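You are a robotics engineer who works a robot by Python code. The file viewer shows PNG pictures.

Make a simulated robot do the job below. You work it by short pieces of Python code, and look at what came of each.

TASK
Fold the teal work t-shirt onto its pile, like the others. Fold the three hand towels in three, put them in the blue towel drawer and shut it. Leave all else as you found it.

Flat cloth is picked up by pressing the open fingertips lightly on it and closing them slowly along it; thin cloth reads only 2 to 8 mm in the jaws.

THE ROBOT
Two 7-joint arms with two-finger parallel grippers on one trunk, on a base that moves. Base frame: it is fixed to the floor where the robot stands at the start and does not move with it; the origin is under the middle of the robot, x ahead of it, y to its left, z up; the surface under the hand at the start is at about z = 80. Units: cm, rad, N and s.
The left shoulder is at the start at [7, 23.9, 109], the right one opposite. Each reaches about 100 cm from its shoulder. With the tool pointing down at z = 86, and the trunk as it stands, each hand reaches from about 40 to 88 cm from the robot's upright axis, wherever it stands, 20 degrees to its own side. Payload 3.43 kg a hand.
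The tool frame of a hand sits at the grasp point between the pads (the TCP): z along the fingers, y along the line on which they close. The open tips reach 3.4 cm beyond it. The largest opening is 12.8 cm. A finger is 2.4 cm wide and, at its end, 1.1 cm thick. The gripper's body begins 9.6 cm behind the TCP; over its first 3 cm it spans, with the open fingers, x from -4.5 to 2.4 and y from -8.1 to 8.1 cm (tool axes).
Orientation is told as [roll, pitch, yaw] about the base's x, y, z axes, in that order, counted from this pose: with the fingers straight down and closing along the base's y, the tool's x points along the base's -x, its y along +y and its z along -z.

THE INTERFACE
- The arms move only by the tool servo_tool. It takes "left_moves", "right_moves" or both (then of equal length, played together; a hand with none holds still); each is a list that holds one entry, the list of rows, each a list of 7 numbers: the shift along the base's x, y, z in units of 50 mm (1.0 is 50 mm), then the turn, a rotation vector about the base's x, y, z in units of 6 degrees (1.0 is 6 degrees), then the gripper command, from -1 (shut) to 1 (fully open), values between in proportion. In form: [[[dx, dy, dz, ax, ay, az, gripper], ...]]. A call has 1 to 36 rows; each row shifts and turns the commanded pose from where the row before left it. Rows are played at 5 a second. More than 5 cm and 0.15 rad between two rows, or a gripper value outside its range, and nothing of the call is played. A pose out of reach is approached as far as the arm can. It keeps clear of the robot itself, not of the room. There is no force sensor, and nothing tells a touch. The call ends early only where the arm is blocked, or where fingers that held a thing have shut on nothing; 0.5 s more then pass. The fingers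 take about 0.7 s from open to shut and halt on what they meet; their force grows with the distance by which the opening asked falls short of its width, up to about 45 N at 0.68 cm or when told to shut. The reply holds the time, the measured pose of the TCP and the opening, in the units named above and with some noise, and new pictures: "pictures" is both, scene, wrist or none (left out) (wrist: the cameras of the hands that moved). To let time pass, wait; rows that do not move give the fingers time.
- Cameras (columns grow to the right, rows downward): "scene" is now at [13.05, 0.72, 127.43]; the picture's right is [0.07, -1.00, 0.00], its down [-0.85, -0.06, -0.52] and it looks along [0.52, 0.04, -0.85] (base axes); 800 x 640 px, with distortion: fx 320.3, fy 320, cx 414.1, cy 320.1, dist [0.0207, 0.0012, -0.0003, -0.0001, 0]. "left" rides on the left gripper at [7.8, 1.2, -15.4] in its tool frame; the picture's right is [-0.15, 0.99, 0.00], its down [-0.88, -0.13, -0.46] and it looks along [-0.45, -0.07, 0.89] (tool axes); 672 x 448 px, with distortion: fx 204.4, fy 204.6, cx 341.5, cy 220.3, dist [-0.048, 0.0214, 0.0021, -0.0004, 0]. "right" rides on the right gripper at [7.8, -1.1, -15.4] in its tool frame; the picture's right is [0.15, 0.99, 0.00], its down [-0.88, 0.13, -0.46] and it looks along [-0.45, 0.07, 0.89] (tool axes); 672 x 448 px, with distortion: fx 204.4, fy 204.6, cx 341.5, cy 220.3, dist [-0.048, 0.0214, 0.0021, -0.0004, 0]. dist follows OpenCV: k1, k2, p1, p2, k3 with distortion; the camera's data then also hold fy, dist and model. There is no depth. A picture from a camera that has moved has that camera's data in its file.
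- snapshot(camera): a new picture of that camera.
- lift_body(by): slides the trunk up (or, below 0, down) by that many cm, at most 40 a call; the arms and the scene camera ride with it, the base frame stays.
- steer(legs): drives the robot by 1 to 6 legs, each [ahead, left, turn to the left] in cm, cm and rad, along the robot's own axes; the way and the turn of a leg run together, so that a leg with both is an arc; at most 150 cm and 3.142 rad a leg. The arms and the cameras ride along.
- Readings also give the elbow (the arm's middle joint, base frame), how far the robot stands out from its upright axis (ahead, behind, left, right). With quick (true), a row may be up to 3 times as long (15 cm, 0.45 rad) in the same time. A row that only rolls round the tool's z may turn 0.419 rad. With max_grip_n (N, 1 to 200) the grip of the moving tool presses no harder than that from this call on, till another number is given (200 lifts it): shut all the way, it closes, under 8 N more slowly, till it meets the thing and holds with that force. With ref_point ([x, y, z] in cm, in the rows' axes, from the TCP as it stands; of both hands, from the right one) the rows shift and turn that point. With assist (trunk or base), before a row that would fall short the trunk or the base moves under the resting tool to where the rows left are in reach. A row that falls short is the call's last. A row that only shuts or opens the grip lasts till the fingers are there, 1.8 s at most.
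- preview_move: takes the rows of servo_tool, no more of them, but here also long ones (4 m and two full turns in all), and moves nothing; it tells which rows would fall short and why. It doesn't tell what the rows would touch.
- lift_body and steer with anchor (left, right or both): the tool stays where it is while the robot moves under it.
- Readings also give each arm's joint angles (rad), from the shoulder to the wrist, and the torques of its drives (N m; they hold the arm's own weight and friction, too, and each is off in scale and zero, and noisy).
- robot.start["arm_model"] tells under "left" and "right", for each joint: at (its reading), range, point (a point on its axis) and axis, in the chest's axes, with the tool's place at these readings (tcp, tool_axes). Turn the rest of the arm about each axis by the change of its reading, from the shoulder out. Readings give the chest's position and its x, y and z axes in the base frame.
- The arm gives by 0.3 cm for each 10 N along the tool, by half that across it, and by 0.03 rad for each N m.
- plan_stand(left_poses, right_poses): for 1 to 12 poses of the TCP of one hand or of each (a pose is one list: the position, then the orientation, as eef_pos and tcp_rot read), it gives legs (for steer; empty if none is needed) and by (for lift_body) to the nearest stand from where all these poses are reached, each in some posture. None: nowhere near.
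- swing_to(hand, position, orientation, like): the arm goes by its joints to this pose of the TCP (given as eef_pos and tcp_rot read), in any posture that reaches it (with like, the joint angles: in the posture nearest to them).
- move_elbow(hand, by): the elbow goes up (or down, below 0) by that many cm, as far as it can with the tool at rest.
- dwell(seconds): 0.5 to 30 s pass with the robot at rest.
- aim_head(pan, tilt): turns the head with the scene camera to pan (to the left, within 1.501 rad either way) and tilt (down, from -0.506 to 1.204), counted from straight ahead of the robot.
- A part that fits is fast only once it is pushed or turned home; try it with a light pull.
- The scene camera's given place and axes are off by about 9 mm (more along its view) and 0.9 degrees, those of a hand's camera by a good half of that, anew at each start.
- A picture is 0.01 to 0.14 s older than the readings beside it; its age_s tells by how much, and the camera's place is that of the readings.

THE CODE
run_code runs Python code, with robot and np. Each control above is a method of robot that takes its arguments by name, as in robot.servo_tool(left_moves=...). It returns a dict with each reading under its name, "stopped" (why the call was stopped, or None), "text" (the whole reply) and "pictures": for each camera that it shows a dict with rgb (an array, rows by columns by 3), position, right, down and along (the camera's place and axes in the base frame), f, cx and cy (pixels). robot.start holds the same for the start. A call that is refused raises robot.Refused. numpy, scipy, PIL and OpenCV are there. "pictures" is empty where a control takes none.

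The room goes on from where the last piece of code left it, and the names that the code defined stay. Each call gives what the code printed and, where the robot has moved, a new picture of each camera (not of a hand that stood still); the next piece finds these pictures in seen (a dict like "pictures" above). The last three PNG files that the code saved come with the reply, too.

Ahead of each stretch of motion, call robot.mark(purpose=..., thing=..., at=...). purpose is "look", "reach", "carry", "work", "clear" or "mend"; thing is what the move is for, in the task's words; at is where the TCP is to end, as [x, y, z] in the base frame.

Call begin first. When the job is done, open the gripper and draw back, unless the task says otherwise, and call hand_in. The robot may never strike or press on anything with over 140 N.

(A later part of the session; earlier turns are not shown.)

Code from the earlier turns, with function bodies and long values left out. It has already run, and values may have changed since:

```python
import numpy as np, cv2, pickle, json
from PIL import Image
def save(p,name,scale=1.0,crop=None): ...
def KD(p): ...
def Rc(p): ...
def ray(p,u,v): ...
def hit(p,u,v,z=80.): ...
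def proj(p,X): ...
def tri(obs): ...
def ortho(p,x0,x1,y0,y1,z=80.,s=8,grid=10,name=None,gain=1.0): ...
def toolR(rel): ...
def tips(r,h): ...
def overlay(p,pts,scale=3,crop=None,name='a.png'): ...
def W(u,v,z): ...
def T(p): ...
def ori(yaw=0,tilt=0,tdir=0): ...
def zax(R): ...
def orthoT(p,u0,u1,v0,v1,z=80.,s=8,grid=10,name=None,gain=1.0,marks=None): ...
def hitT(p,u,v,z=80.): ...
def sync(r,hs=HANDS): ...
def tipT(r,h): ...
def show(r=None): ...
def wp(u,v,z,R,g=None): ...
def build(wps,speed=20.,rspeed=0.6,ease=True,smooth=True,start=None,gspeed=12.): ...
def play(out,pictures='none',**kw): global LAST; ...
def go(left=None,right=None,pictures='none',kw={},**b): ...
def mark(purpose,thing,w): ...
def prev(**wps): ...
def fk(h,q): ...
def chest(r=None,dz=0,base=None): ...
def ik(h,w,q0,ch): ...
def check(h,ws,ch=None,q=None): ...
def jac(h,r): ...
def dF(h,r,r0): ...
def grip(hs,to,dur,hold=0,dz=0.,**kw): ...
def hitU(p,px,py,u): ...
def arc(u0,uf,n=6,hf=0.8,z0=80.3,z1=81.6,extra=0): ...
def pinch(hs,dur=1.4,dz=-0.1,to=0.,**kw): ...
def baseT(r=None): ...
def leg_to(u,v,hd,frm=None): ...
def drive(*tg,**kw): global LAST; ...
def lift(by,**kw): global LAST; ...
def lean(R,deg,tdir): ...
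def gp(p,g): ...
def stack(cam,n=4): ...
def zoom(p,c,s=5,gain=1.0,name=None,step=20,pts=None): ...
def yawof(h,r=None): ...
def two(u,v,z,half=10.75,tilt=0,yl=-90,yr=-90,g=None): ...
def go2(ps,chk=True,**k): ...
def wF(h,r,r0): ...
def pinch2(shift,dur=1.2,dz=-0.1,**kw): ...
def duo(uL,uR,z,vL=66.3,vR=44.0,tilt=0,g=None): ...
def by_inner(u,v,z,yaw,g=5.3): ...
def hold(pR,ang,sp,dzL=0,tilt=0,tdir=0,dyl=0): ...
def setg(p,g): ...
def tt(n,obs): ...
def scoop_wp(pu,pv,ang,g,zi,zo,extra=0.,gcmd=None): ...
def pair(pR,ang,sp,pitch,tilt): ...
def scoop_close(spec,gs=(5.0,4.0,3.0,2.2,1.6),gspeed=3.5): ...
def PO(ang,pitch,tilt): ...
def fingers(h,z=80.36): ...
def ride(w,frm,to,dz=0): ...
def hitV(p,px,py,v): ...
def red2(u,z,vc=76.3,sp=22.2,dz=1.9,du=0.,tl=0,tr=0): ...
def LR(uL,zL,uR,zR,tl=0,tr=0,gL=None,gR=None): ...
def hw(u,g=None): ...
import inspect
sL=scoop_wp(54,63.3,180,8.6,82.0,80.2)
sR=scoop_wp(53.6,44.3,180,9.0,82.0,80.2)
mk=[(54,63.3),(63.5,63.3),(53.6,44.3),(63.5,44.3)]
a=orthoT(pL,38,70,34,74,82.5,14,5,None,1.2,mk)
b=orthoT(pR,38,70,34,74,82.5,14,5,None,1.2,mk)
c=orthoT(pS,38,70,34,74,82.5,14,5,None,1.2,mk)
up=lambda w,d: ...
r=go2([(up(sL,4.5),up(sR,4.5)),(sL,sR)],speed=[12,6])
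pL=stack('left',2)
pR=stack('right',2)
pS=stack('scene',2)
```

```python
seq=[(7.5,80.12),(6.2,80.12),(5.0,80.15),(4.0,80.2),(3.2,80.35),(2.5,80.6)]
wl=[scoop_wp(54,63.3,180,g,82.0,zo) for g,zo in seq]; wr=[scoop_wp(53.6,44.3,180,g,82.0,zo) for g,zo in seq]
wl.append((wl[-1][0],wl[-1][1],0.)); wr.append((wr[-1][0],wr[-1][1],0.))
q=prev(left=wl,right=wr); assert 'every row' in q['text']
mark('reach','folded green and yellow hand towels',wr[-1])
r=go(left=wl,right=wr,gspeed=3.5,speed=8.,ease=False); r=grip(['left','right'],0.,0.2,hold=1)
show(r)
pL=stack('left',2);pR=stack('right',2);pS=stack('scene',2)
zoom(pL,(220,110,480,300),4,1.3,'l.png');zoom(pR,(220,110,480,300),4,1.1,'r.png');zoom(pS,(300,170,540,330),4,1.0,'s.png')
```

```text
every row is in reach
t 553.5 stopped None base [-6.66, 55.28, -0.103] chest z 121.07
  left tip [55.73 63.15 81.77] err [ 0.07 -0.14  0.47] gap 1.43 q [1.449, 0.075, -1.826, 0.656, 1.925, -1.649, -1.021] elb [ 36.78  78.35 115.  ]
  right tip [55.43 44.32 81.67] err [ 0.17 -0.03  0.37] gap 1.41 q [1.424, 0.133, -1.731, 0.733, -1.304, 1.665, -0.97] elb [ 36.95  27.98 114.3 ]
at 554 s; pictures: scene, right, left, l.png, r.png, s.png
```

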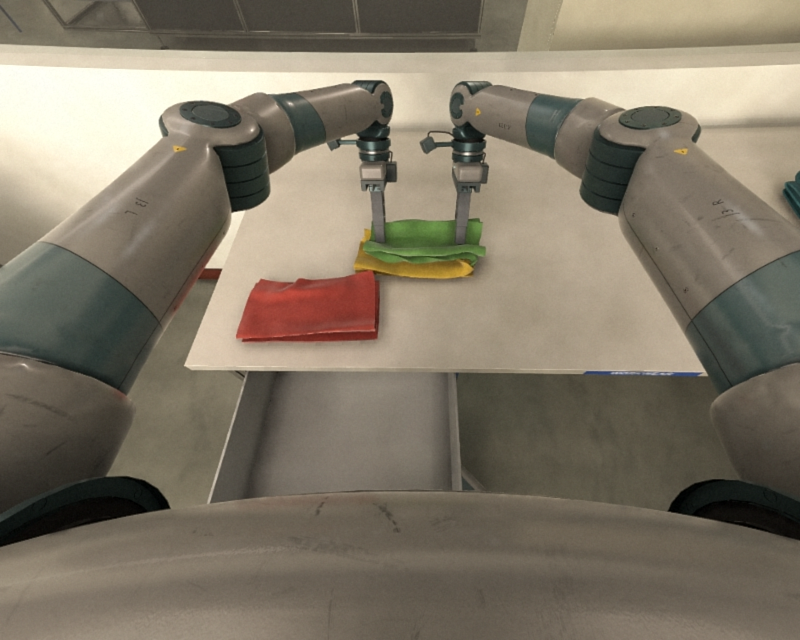

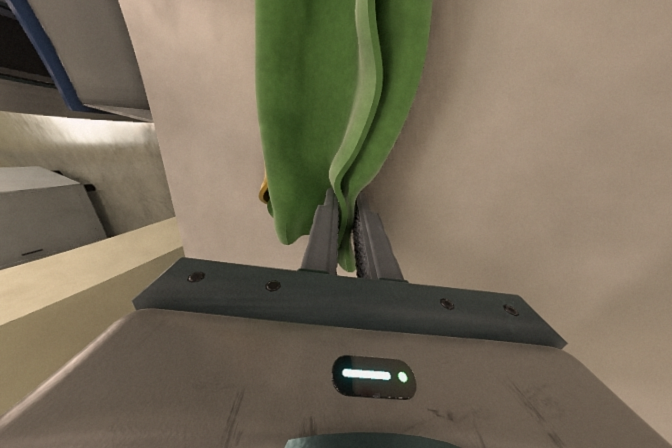

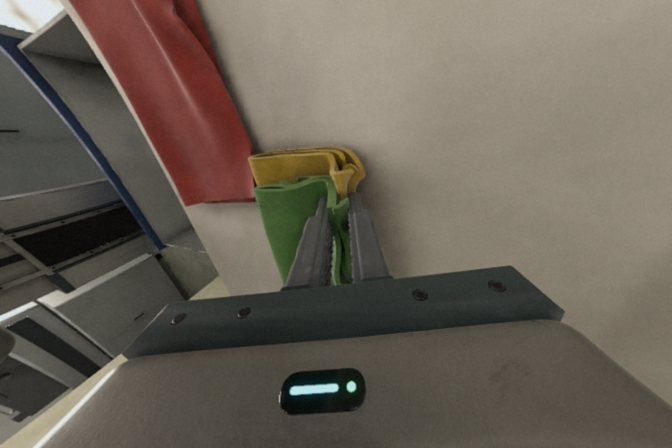

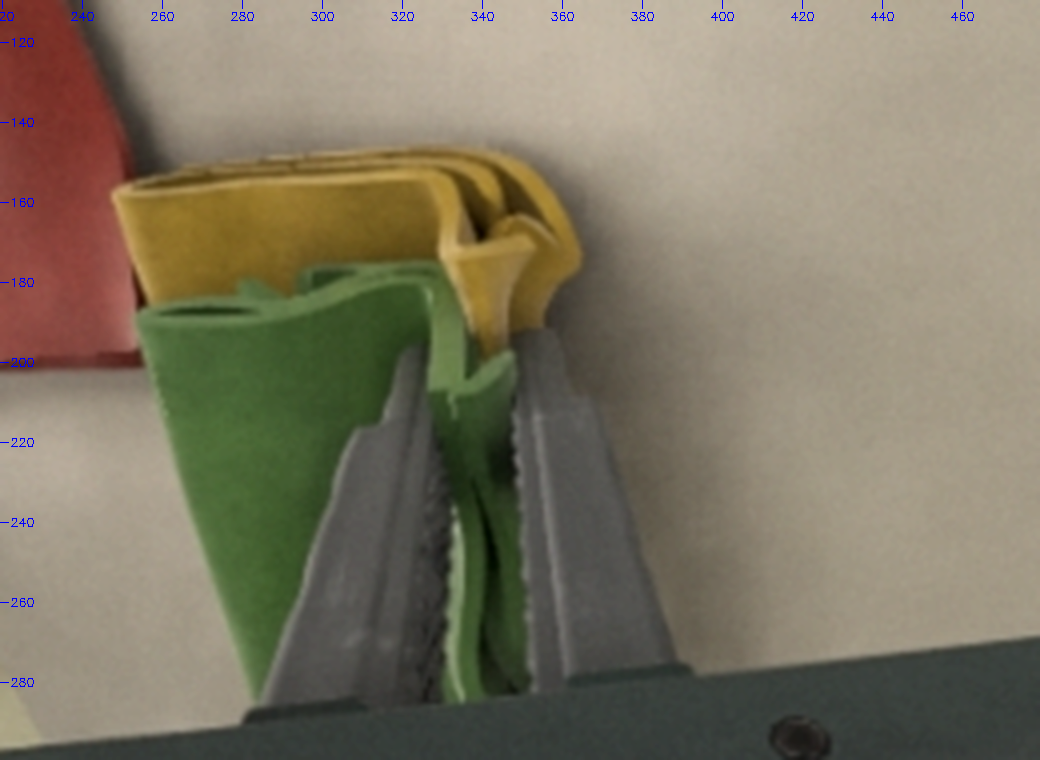

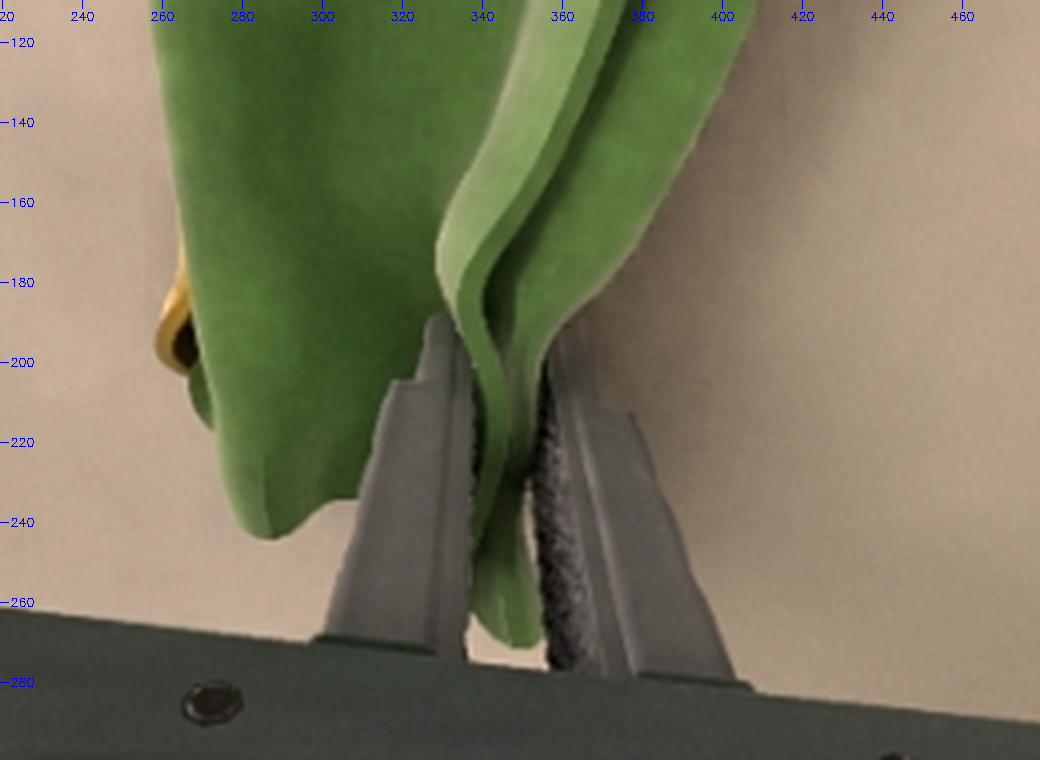

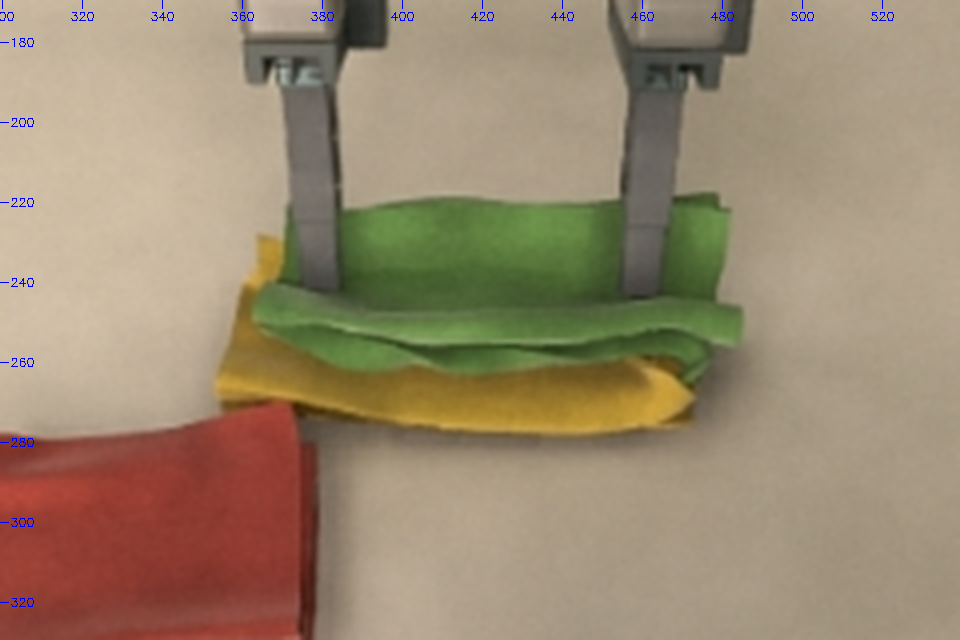

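```python
Oc=PO(90,0,10)
l1=wp(54.5,63.3,87,PO(90,0,18));r1=wp(54.3,44.3,87,PO(90,0,18))
l2=wp(52,63.3,97,Oc);r2=wp(52,44.3,97,Oc)
mark('carry','folded green and yellow hand towels',r2)
r=go2([(l1,r1),(l2,r2)],speed=[8,12]); show(r)
pL=stack('left',2);pR=stack('right',2);pS=stack('scene',2)
zoom(pL,(220,110,480,300),4,1.3,'l.png');zoom(pR,(220,110,480,300),4,1.1,'r.png');zoom(pS,(300,120,540,330),4,1.0,'s.png')
for b in [(-30,70,0,121),(-33,69,0,121),(-42,67.4,0,121)]:
    print(b)
    for h,v in(('left',76.9),('right',57.9)):
        check(h,[wp(34,v,97,Oc),wp(10,v,95,Oc),wp(2,v,80,Oc),wp(0,v,73,Oc),wp(8,v,64.5,PO(90,0,15)),wp(12,v,64,PO(90,0,5))],chest(base=b))
```

```text
t 556.3 stopped None base [-6.66, 55.28, -0.103] chest z 121.11
  left tip [52.07 63.36 96.95] err [ 0.1   0.05 -0.06] gap 1.32 q [1.747, 0.339, -1.799, 1.363, 1.915, -1.538, -0.599] elb [ 35.18  89.55 127.7 ]
  right tip [52.02 44.3  96.88] err [ 0.03 -0.02 -0.12] gap 1.34 q [1.677, 0.379, -1.679, 1.388, -1.312, 1.611, -0.564] elb [ 35.43  17.56 125.2 ]
(-30, 70, 0, 121)
left [34.  76.9 97. ] err 0.0 [ 1.74  0.3  -1.8   1.33  1.92 -1.53 -0.58] elbow [ 18. 103. 127.]
left [10.  76.9 95. ] err 0.0 [ 1.78  0.46 -1.8   2.19  1.83 -1.33  0.09] elbow [ 16. 110. 129.]
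left [ 2.  76.9 80. ] err 0.0 [ 1.47  0.4  -1.97  2.32  1.37 -1.25  0.37] elbow [ 17. 108. 116.]
left [ 0.  76.9 73. ] err 0.0 [ 1.34  0.38 -2.05  2.27  1.19 -1.23  0.4 ] elbow [ 16. 107. 110.]
left [ 8.  76.9 64.5] err 0.0 [ 1.24  0.37 -2.04  1.85  1.36 -1.12 -0.04] elbow [ 15. 107. 107.]
left [12.  76.9 64. ] err 0.0 [ 1.25  0.37 -2.05  1.87  1.16 -1.12  0.07] elbow [ 15. 107. 107.]
right [34.  57.9 97. ] err 0.0 [ 1.67  0.41 -1.69  1.38 -1.32  1.62 -0.6 ] elbow [ 17.  32. 125.]
right [10.  57.9 95. ] err 0.0 [ 1.68  0.6  -1.69  2.24 -1.36  1.46  0.04] elbow [ 13.  24. 125.]
right [ 2.  57.9 80. ] err 0.0 [ 1.37  0.57 -1.86  2.38 -1.81  1.38  0.26] elbow [ 13.  25. 113.]
right [-0.  57.9 73. ] err 0.0 [ 1.24  0.56 -1.95  2.32 -1.99  1.34  0.27] elbow [ 12.  26. 108.]
right [ 8.  57.9 64.5] err 0.0 [ 1.16  0.52 -1.93  1.9  -1.84  1.21 -0.12] elbow [ 12.  27. 105.]
right [12.  57.9 64. ] err 0.0 [ 1.17  0.52 -1.94  1.92 -2.04  1.2  -0.03] elbow [ 12.  27. 105.]
(-33, 69, 0, 121)
left [34.  76.9 97. ] err 0.0 [ 1.72  0.27 -1.8   1.2   1.92 -1.56 -0.68] elbow [ 15. 101. 127.]
left [10.  76.9 95. ] err 0.0 [ 1.77  0.48 -1.81  2.11  1.84 -1.36 -0.01] elbow [ 12. 110. 128.]
left [ 2.  76.9 80. ] err 0.0 [ 1.49  0.44 -1.96  2.26  1.42 -1.25  0.25] elbow [ 13. 108. 117.]
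left [ 0.  76.9 73. ] err 0.0 [ 1.36  0.42 -2.04  2.21  1.24 -1.21  0.29] elbow [ 13. 108. 111.]
left [ 8.  76.9 64.5] err 0.0 [ 1.25  0.39 -2.02  1.77  1.41 -1.12 -0.14] elbow [ 12. 106. 107.]
left [12.  76.9 64. ] err 0.0 [ 1.26  0.39 -2.03  1.8   1.21 -1.11 -0.03] elbow [ 12. 106. 107.]
right [34.  57.9 97. ] err 0.0 [ 1.67  0.33 -1.69  1.23 -1.32  1.64 -0.68] elbow [ 15.  34. 125.]
right [10.  57.9 95. ] err 0.0 [ 1.68  0.57 -1.69  2.14 -1.35  1.47 -0.03] elbow [ 11.  24. 125.]
right [ 2.  57.9 80. ] err 0.0 [ 1.39  0.55 -1.85  2.29 -1.76  1.36  0.19] elbow [ 11.  25. 114.]
right [-0.  57.9 73. ] err 0.0 [ 1.26  0.54 -1.93  2.24 -1.93  1.31  0.2 ] elbow [ 10.  26. 108.]
right [ 8.  57.9 64.5] err 0.0 [ 1.18  0.48 -1.91  1.8  -1.79  1.21 -0.19] elbow [ 10.  28. 105.]
right [12.  57.9 64. ] err 0.0 [ 1.18  0.49 -1.92  1.83 -1.98  1.19 -0.1 ] elbow [ 10.  28. 105.]
(-42, 67.4, 0, 121)
left [34.  76.9 97. ] err 0.0 [ 1.66  0.04 -1.81  0.53  1.9  -1.68 -1.09] elbow [  7.  90. 124.]
left [10.  76.9 95. ] err 0.0 [ 1.75  0.48 -1.82  1.84  1.86 -1.42 -0.28] elbow [  3. 108. 128.]
left [ 2.  76.9 80. ] err 0.0 [ 1.52  0.49 -1.94  2.02  1.54 -1.24 -0.05] elbow [  4. 108. 118.]
left [ 0.  76.9 73. ] err 0.0 [ 1.41  0.46 -2.    1.99  1.4  -1.18 -0.01] elbow [  3. 108. 113.]
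left [ 8.  76.9 64.5] err 0.0 [ 1.26  0.37 -1.96  1.5   1.56 -1.16 -0.42] elbow [  3. 104. 108.]
left [12.  76.9 64. ] err 0.0 [ 1.28  0.37 -1.98  1.53  1.38 -1.09 -0.32] elbow [  3. 104. 108.]
right [34.  57.9 97. ] err 0.0 [ 1.63  0.03 -1.7   0.52 -1.34  1.72 -1.08] elbow [  7.  45. 123.]
right [10.  57.9 95. ] err 0.0 [ 1.7   0.48 -1.74  1.83 -1.31  1.48 -0.26] elbow [  4.  26. 126.]
right [ 2.  57.9 80. ] err 0.0 [ 1.47  0.5  -1.87  2.02 -1.62  1.31 -0.05] elbow [  3.  26. 116.]
right [-0.  57.9 73. ] err 0.0 [ 1.35  0.48 -1.93  1.99 -1.76  1.24 -0.02] elbow [  3.  26. 112.]
right [ 8.  57.9 64.5] err 0.0 [ 1.22  0.37 -1.9   1.5  -1.63  1.21 -0.42] elbow [  3.  31. 106.]
right [12.  57.9 64. ] err 0.0 [ 1.24  0.38 -1.92  1.53 -1.8   1.14 -0.33] elbow [  3.  30. 107.]
at 558 s; pictures: scene, right, left, l.png, r.png, s.png
```

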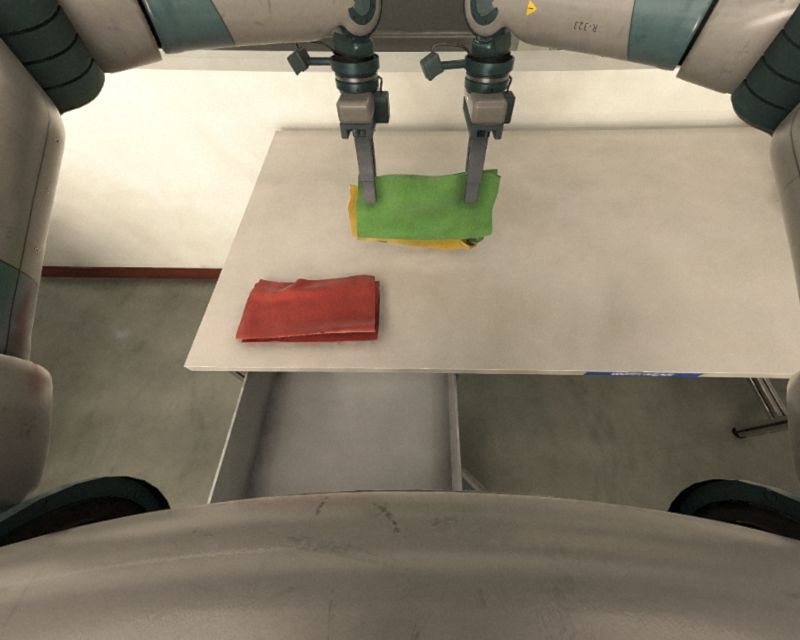

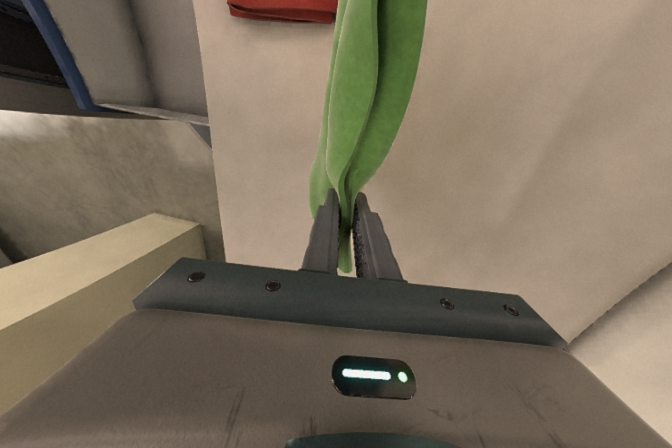

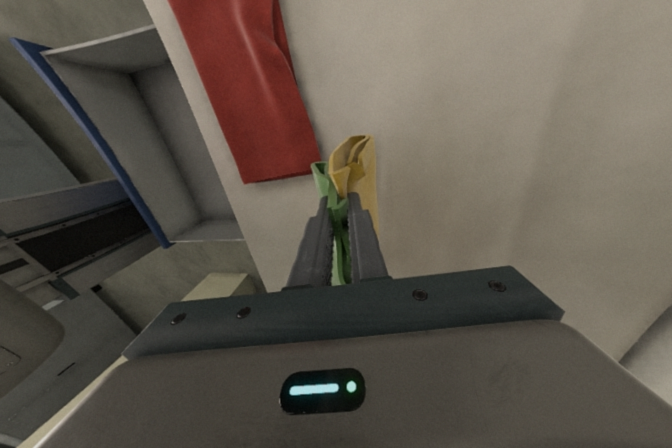

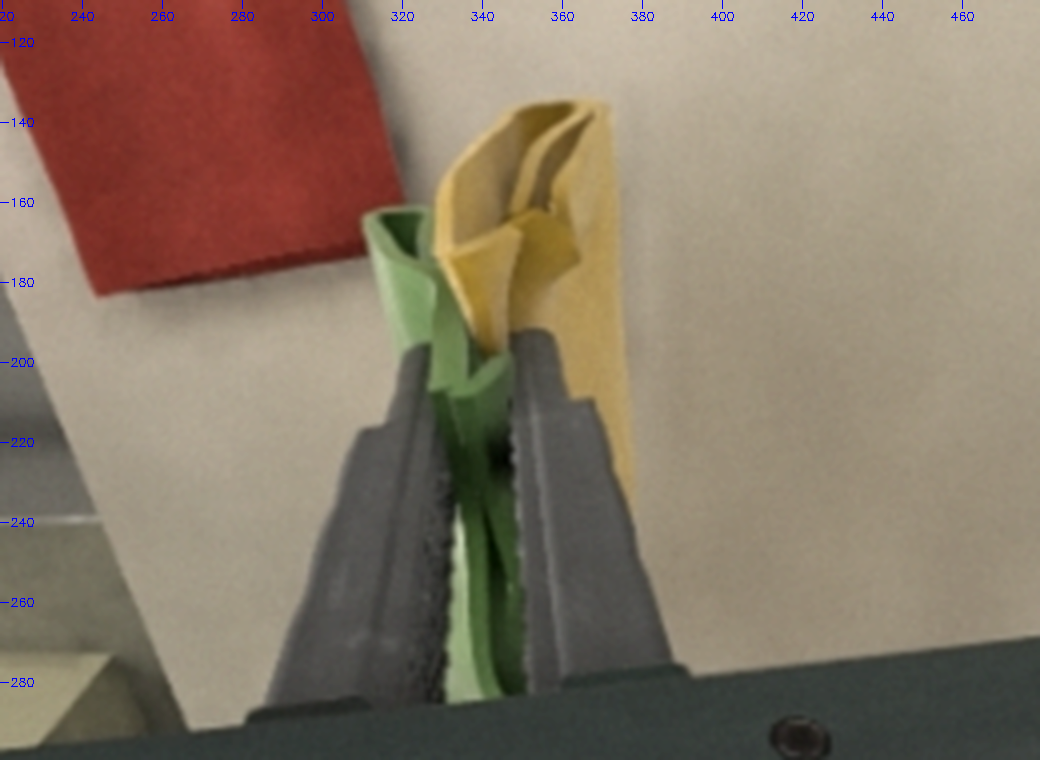

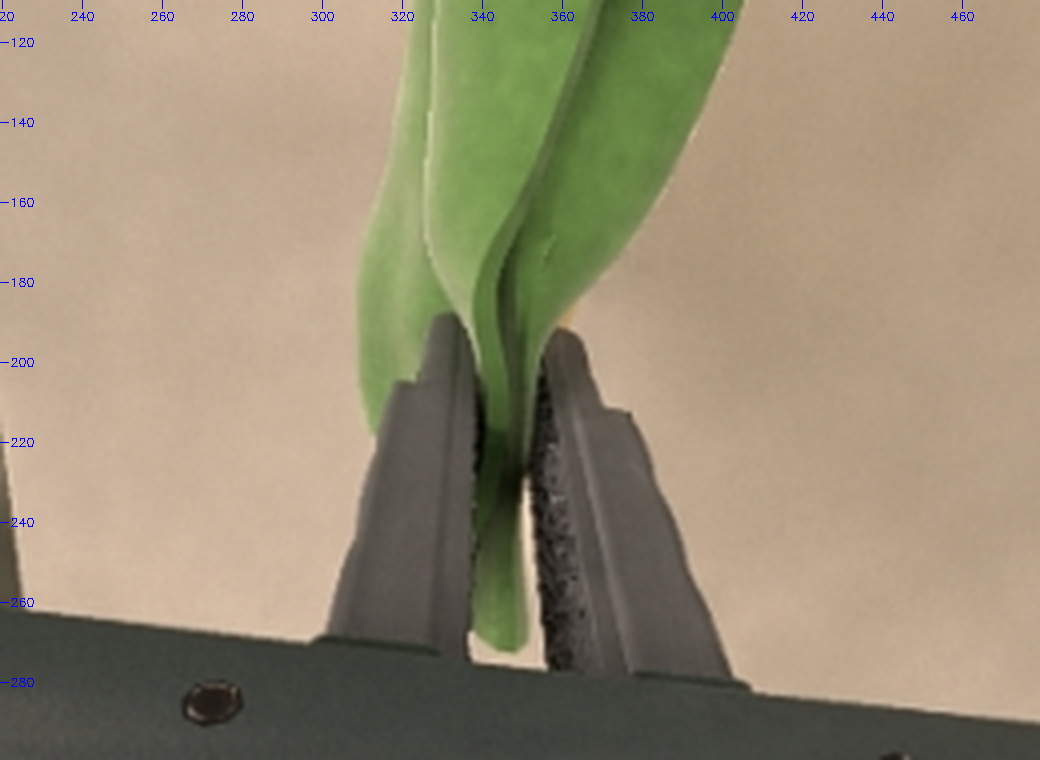

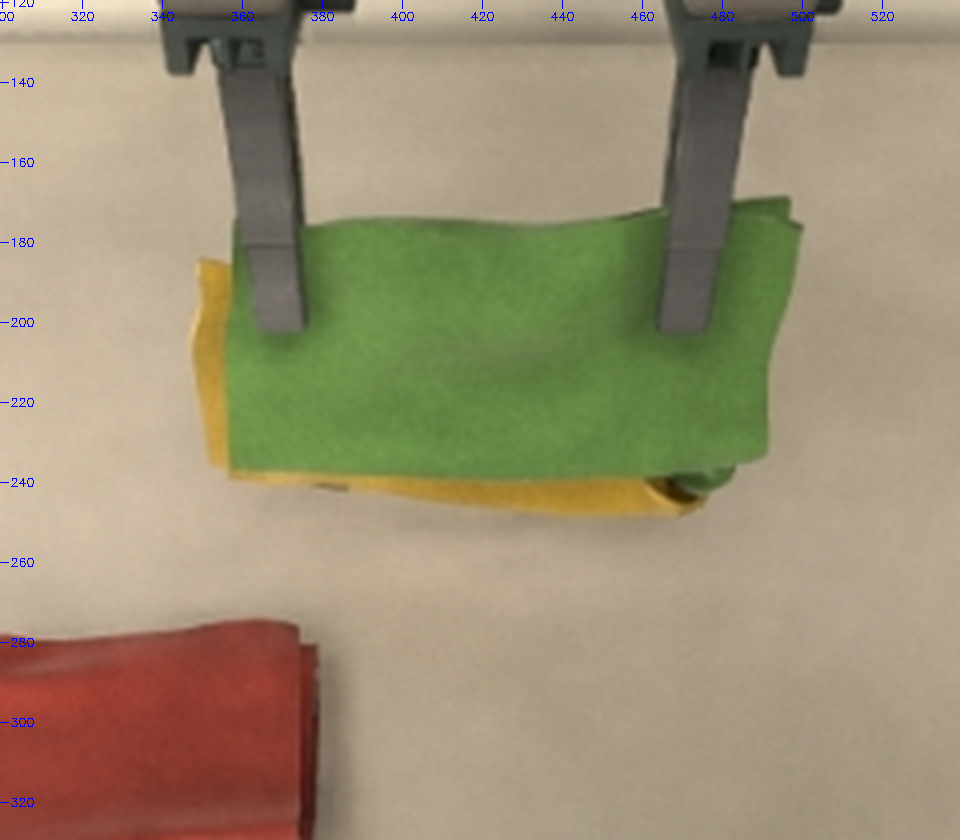

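```python
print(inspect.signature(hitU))
for px in [(465,248),(420,246),(380,241),(353,236),(420,239),(490,233)]:
    print(px,[hitU(pS,*px,u) for u in (50,52,54)])
mark('carry','folded green and yellow hand towels',wp(26.5,57.6,97,Oc))
r=drive((-38,67.6,0)); show(r)
pL=stack('left',2);pR=stack('right',2);pS=stack('scene',2)
```

```text
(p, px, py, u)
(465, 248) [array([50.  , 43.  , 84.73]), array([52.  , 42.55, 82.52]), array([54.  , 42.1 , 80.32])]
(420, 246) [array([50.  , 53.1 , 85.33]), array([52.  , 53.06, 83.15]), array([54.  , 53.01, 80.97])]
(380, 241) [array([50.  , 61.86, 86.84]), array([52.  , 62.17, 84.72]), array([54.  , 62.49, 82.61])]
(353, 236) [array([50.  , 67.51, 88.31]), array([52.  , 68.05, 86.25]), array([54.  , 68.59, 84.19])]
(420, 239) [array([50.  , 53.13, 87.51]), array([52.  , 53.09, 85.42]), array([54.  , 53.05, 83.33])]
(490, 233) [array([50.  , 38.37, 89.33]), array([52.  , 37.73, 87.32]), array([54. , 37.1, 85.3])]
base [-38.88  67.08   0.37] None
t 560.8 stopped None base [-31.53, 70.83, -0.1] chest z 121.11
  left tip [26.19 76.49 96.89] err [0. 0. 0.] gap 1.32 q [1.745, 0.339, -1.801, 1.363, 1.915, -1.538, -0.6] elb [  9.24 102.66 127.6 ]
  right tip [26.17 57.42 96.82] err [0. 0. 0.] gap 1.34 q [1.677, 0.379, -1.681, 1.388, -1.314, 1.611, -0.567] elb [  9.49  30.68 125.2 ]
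at 561 s; pictures: scene, right, left
```

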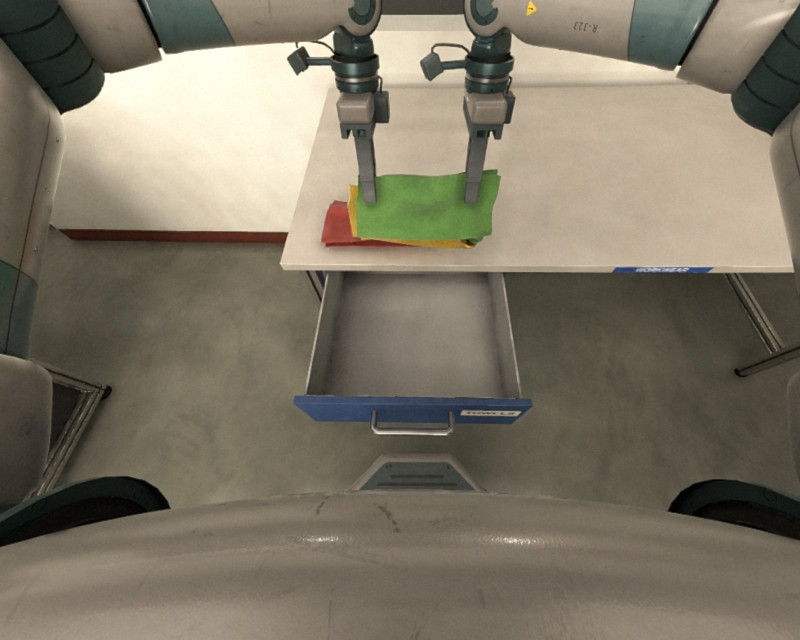

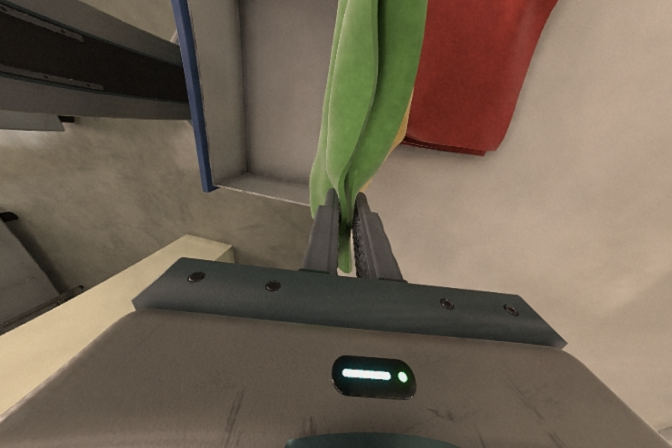

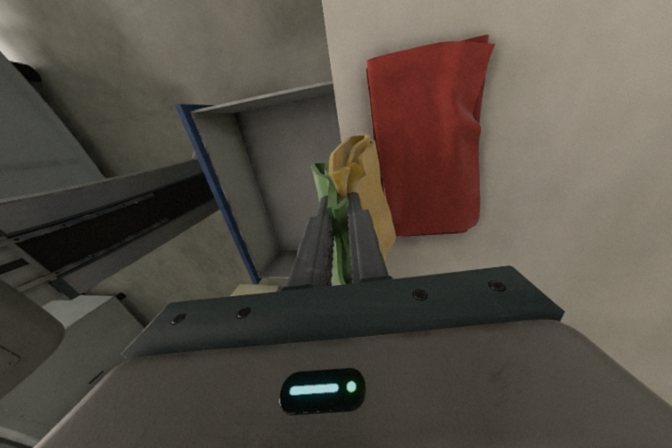

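```python
tt('yellow L bottom',[(pL,360,135),(pS,353,236)])
tt('green L bottom',[(pL,312,163),(pS,357,238)])
tt('inner front-left top',[(pL,191,112),(pS,306,394)])
for px in [(306,394),(521,397),(327,272),(502,273)]: print(px,hitT(pS,*px,74.5))
for px in [(295,396),(532,399)]: print(px,hitT(pS,*px,77))
for px in [(281,265),(500,267)]: print(px,hitT(pS,*px,80))
zoom(pL,(140,60,520,300),3,1.4,'l.png'); zoom(pS,(270,150,560,450),3,1.1,'s.png')
```

```text
yellow L bottom [27.39 81.61 84.86] [0.05, 0.05]
green L bottom [21.6  79.45 90.2 ] [0.18, 0.18]
inner front-left top [-6.71 89.59 75.6 ] [0.43, 0.43]
(306, 394) [-6.35 89.51 74.5 ]
(521, 397) [-6.69 45.53 74.5 ]
(327, 272) [25.11 89.65 74.5 ]
(502, 273) [25.08 45.31 74.5 ]
(295, 396) [-7.5  90.73 77.  ]
(532, 399) [-7.79 44.29 77.  ]
(281, 265) [22.78 98.78 80.  ]
(500, 267) [22.55 47.41 80.  ]
at 561 s; pictures: l.png, s.png
```

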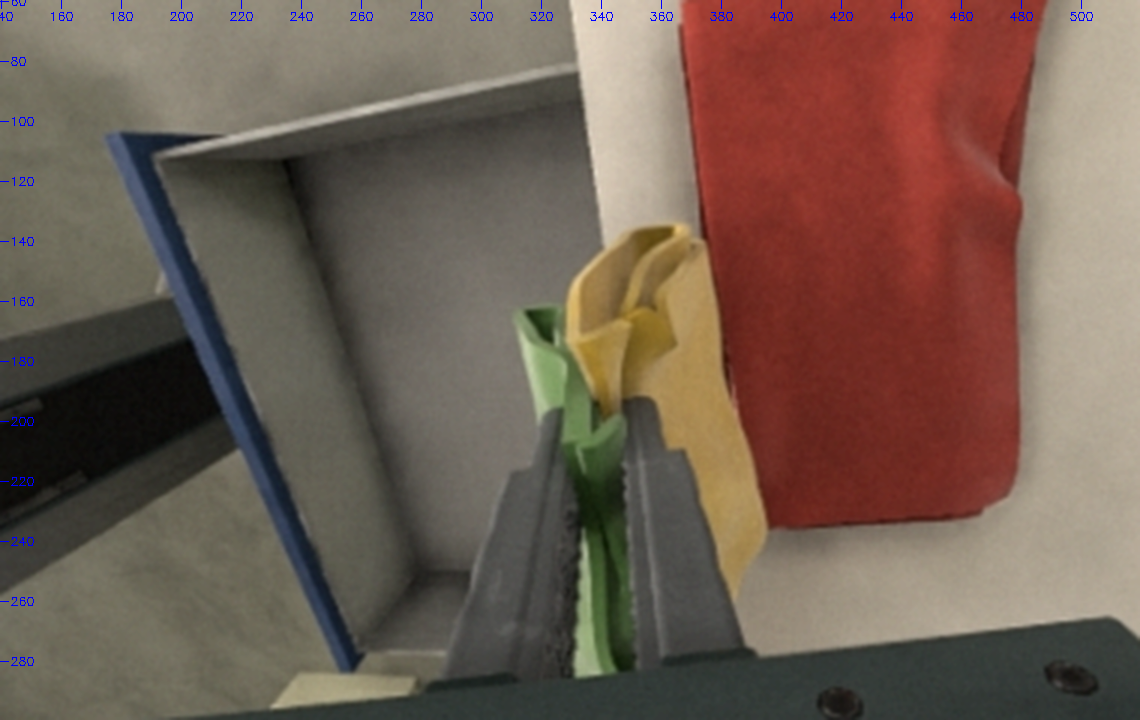

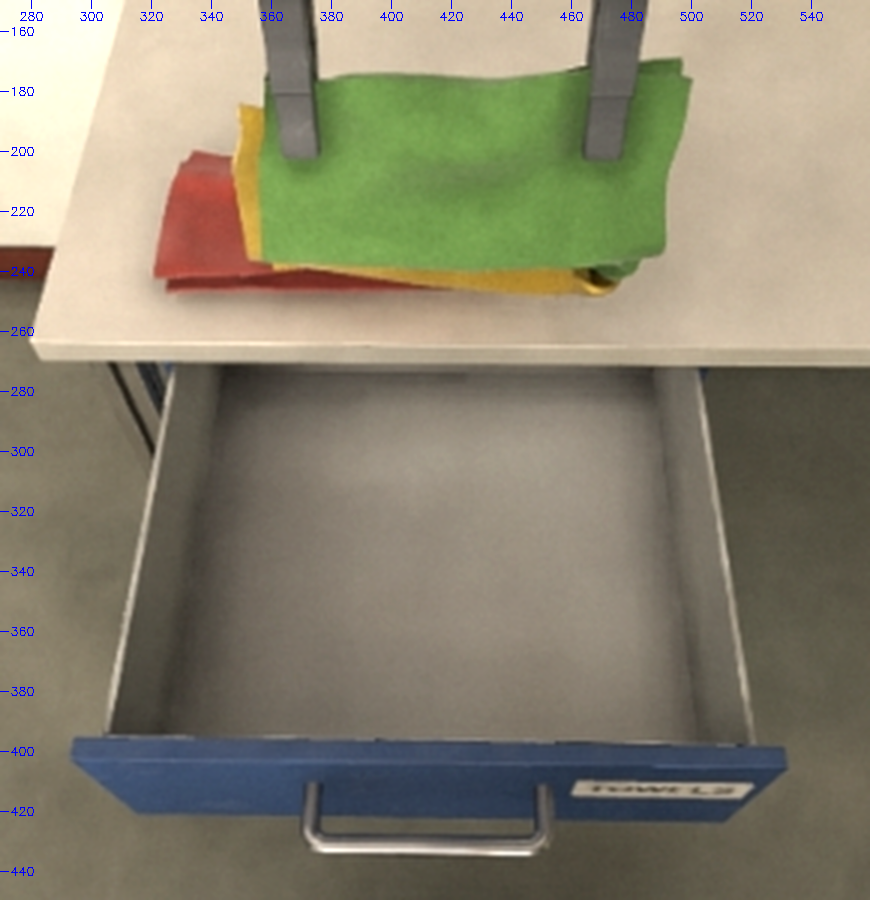

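```python
print(hitU(pL,234,113,-6.6),hitV(pL,234,113,89.4))
print(hitU(pL,278,250,-6.6),hitV(pL,278,250,45.6))
print(hitU(pR,247,173,-6.6),hitV(pR,247,173,45.6))
tt('front-right floor corner',[(pL,278,250),(pR,247,173)])
print(hitV(pS,325,393,89.4),hitV(pS,503,395,45.6),hitV(pS,343,281,89.4),hitV(pS,488,281,45.6))
print(hitT(pS,420,279,62))
zoom(pR,(170,100,430,260),4,1.3,'r.png')
```

```text
[-6.6  89.58 62.56] [-5.34 89.4  64.34]
[-6.6  47.37 63.91] [-8.39 45.6  61.45]
[-6.6  46.63 62.1 ] [-8.56 45.6  59.11]
front-right floor corner [-6.41 47.04 63.31] [0.51, 0.51]
[-2.2  89.4  61.36] [-2.55 45.6  61.81] [33.25 89.4  59.7 ] [31.87 45.6  61.95]
[32.46 65.84 62.  ]
at 561 s; pictures: r.png
```

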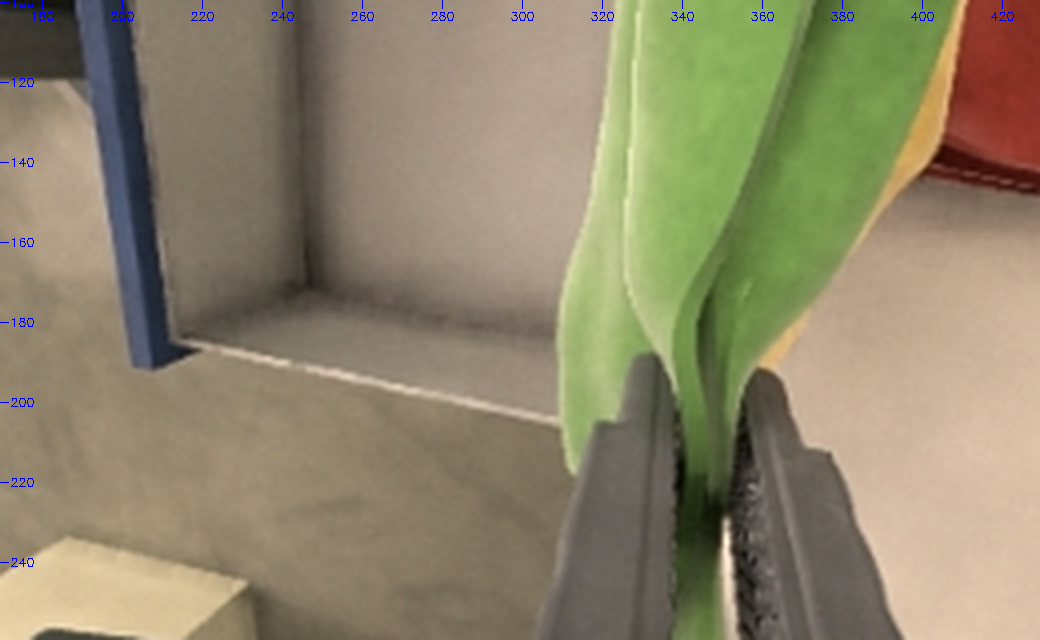

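```python
VL,VR=77.3,58.25
def pp(u,z,t,g=None): return (wp(u,VL,z,PO(90,0,t),g),wp(u,VR,z,PO(90,0,t),g))
mark('carry','folded green and yellow hand towels into the towel drawer',pp(10.5,64.8,10)[1])
r=go2([pp(14,96,10),pp(6,90,10),pp(2.5,82.5,11),pp(-2,78.3,12)],speed=[18,16,13,9]); show(r)
pL2=stack('left',3);pR2=stack('right',3);pS2=stack('scene',2)
zoom(pL2,(140,40,520,300),3,1.6,'l.png'); zoom(pR2,(140,40,520,300),3,1.3,'r.png'); zoom(pS2,(270,230,560,470),3,1.1,'s.png')
```

```text
t 565.8 stopped None base [-31.52, 70.83, -0.1] chest z 120.9
  left tip [-2.07 77.3  78.35] err [-0.09  0.    0.05] gap 1.32 q [1.515, 0.476, -2.023, 2.224, 1.435, -1.192, 0.166] elb [  7.52 108.41 117.3 ]
  right tip [-2.12 58.35 78.34] err [-0.12  0.12  0.04] gap 1.34 q [1.401, 0.494, -1.885, 2.217, -1.731, 1.318, 0.178] elb [  7.19  25.91 113.3 ]
at 566 s; pictures: scene, right, left, l.png, r.png, s.png
```

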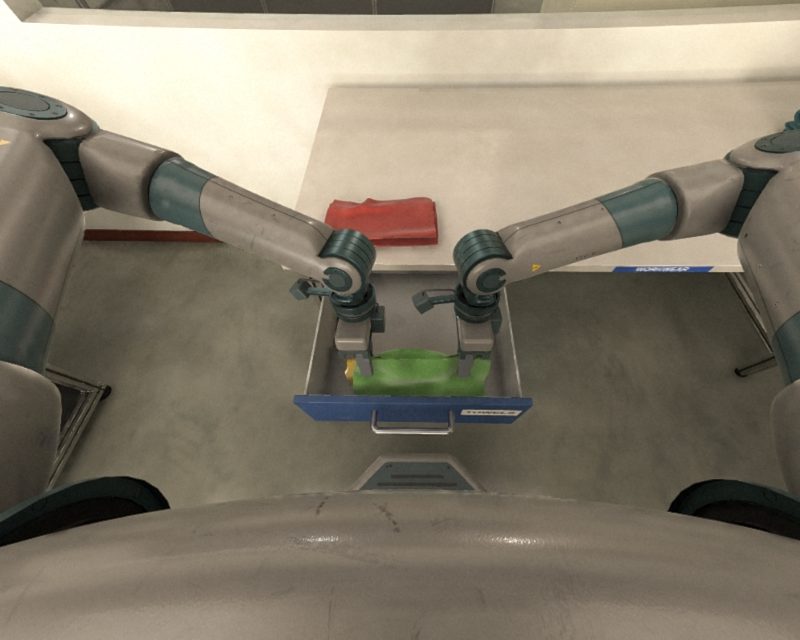

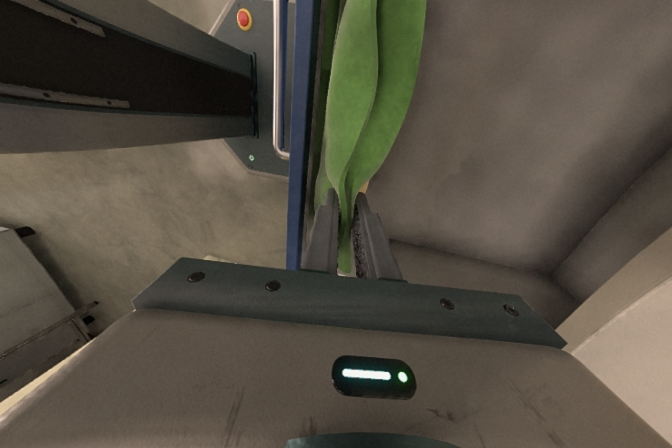

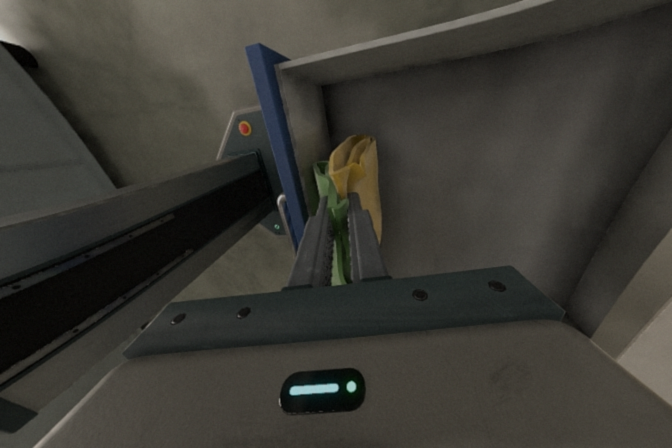

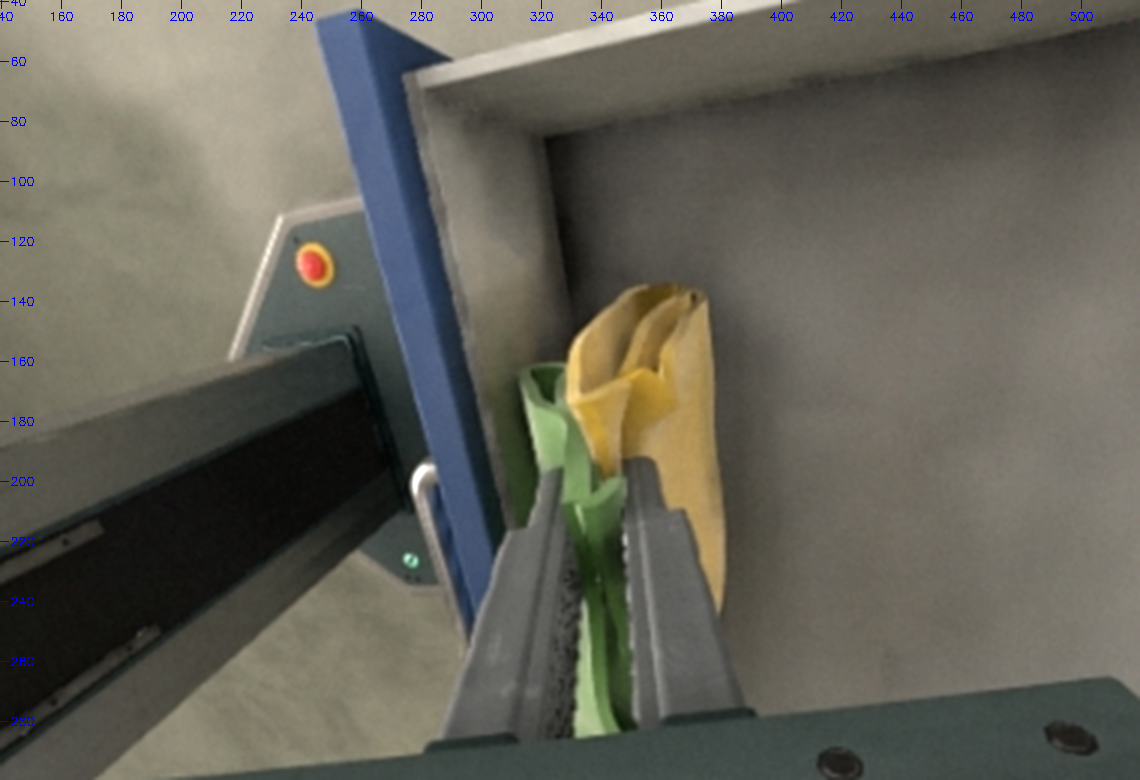

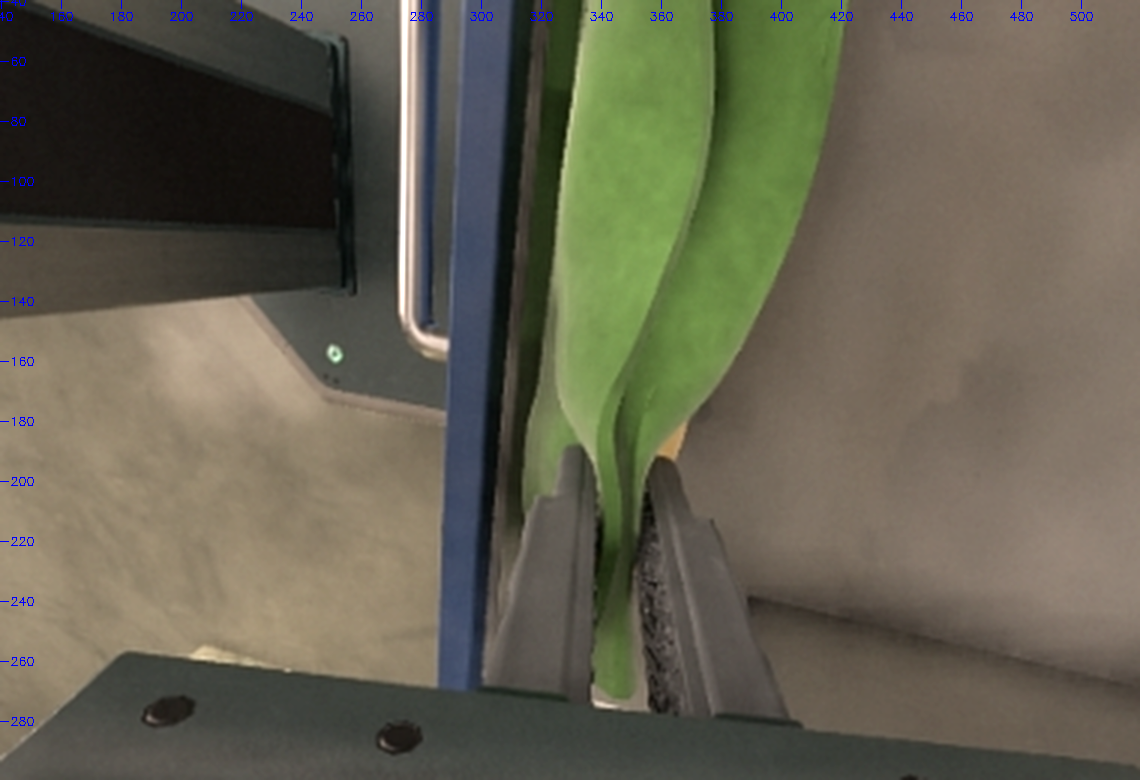

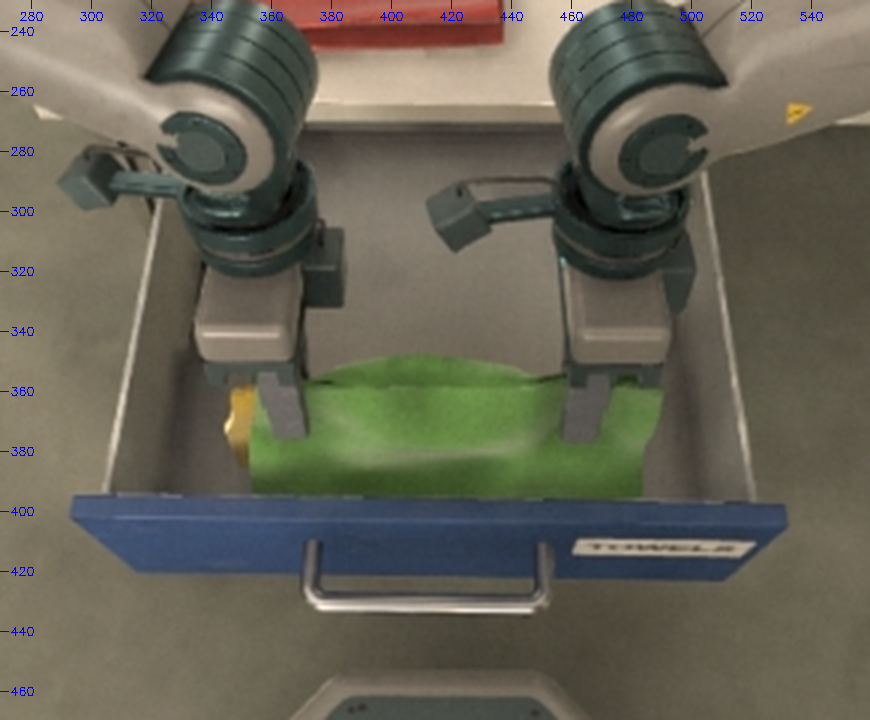

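```python
tt('front-left floor corner',[(pL,234,113),(pL2,321,85)])
tt('front-left top inner',[(pL,193,112),(pL2,280,68)])
tt('yellow L hem',[(pL2,373,137),(pS2,350,385)])
print(hitV(pR2,400,240,45.9),hitV(pR2,500,263,45.9),hitV(pR2,552,275,45.9))
tt('back-right floor corner',[(pR2,552,275),(pS,488,281)])
print(hitT(pL2,618,357,80),hitT(pL2,672,290,80),hitT(pR2,567,345,80),hitT(pR2,672,275,80))
```

```text
front-left floor corner [-6.45 89.66 62.8 ] [0.11, 0.11]
front-left top inner [-6.51 89.96 75.51] [0.01, 0.01]
yellow L hem [-0.18 82.39 62.81] [0.91, 0.91]
[ 8.13 45.9  60.37] [27.45 45.9  60.33] [36.76 45.9  60.28]
back-right floor corner [32.68 46.64 62.82] [1.52, 1.52]
[23.79 60.21 80.  ] [23.48 69.34 80.  ] [22.75 49.46 80.  ] [23.5  59.08 80.  ]
at 566 s; pictures: none, as the robot has not moved
```

```python
r=go2([pp(-1.7,76.9,12),pp(0.2,75.2,12),pp(2.8,73.1,12),pp(6,70.1,12),pp(8.7,67.2,11),pp(10.2,65.2,10)],speed=9); show(r)
pL2=stack('left',3);pR2=stack('right',3);pS2=stack('scene',2)
zoom(pL2,(140,60,480,300),3,1.6,'l.png'); zoom(pR2,(140,40,480,300),3,1.3,'r.png'); zoom(pS2,(290,250,540,430),4,1.1,'s.png')
```

```text
t 569.1 stopped None base [-31.52, 70.83, -0.1] chest z 121.1
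  left tip [10.03 77.27 65.38] err [-0.16 -0.02  0.18] gap 1.32 q [1.333, 0.391, -2.056, 1.686, 1.44, -1.075, -0.236] elb [  7.48 105.09 110.1 ]
  right tip [10.07 58.34 65.33] err [-0.11  0.1   0.13] gap 1.34 q [1.246, 0.414, -1.925, 1.681, -1.766, 1.178, -0.23] elb [  6.75  29.08 107.2 ]
at 569 s; pictures: scene, right, left, l.png, r.png, s.png
```

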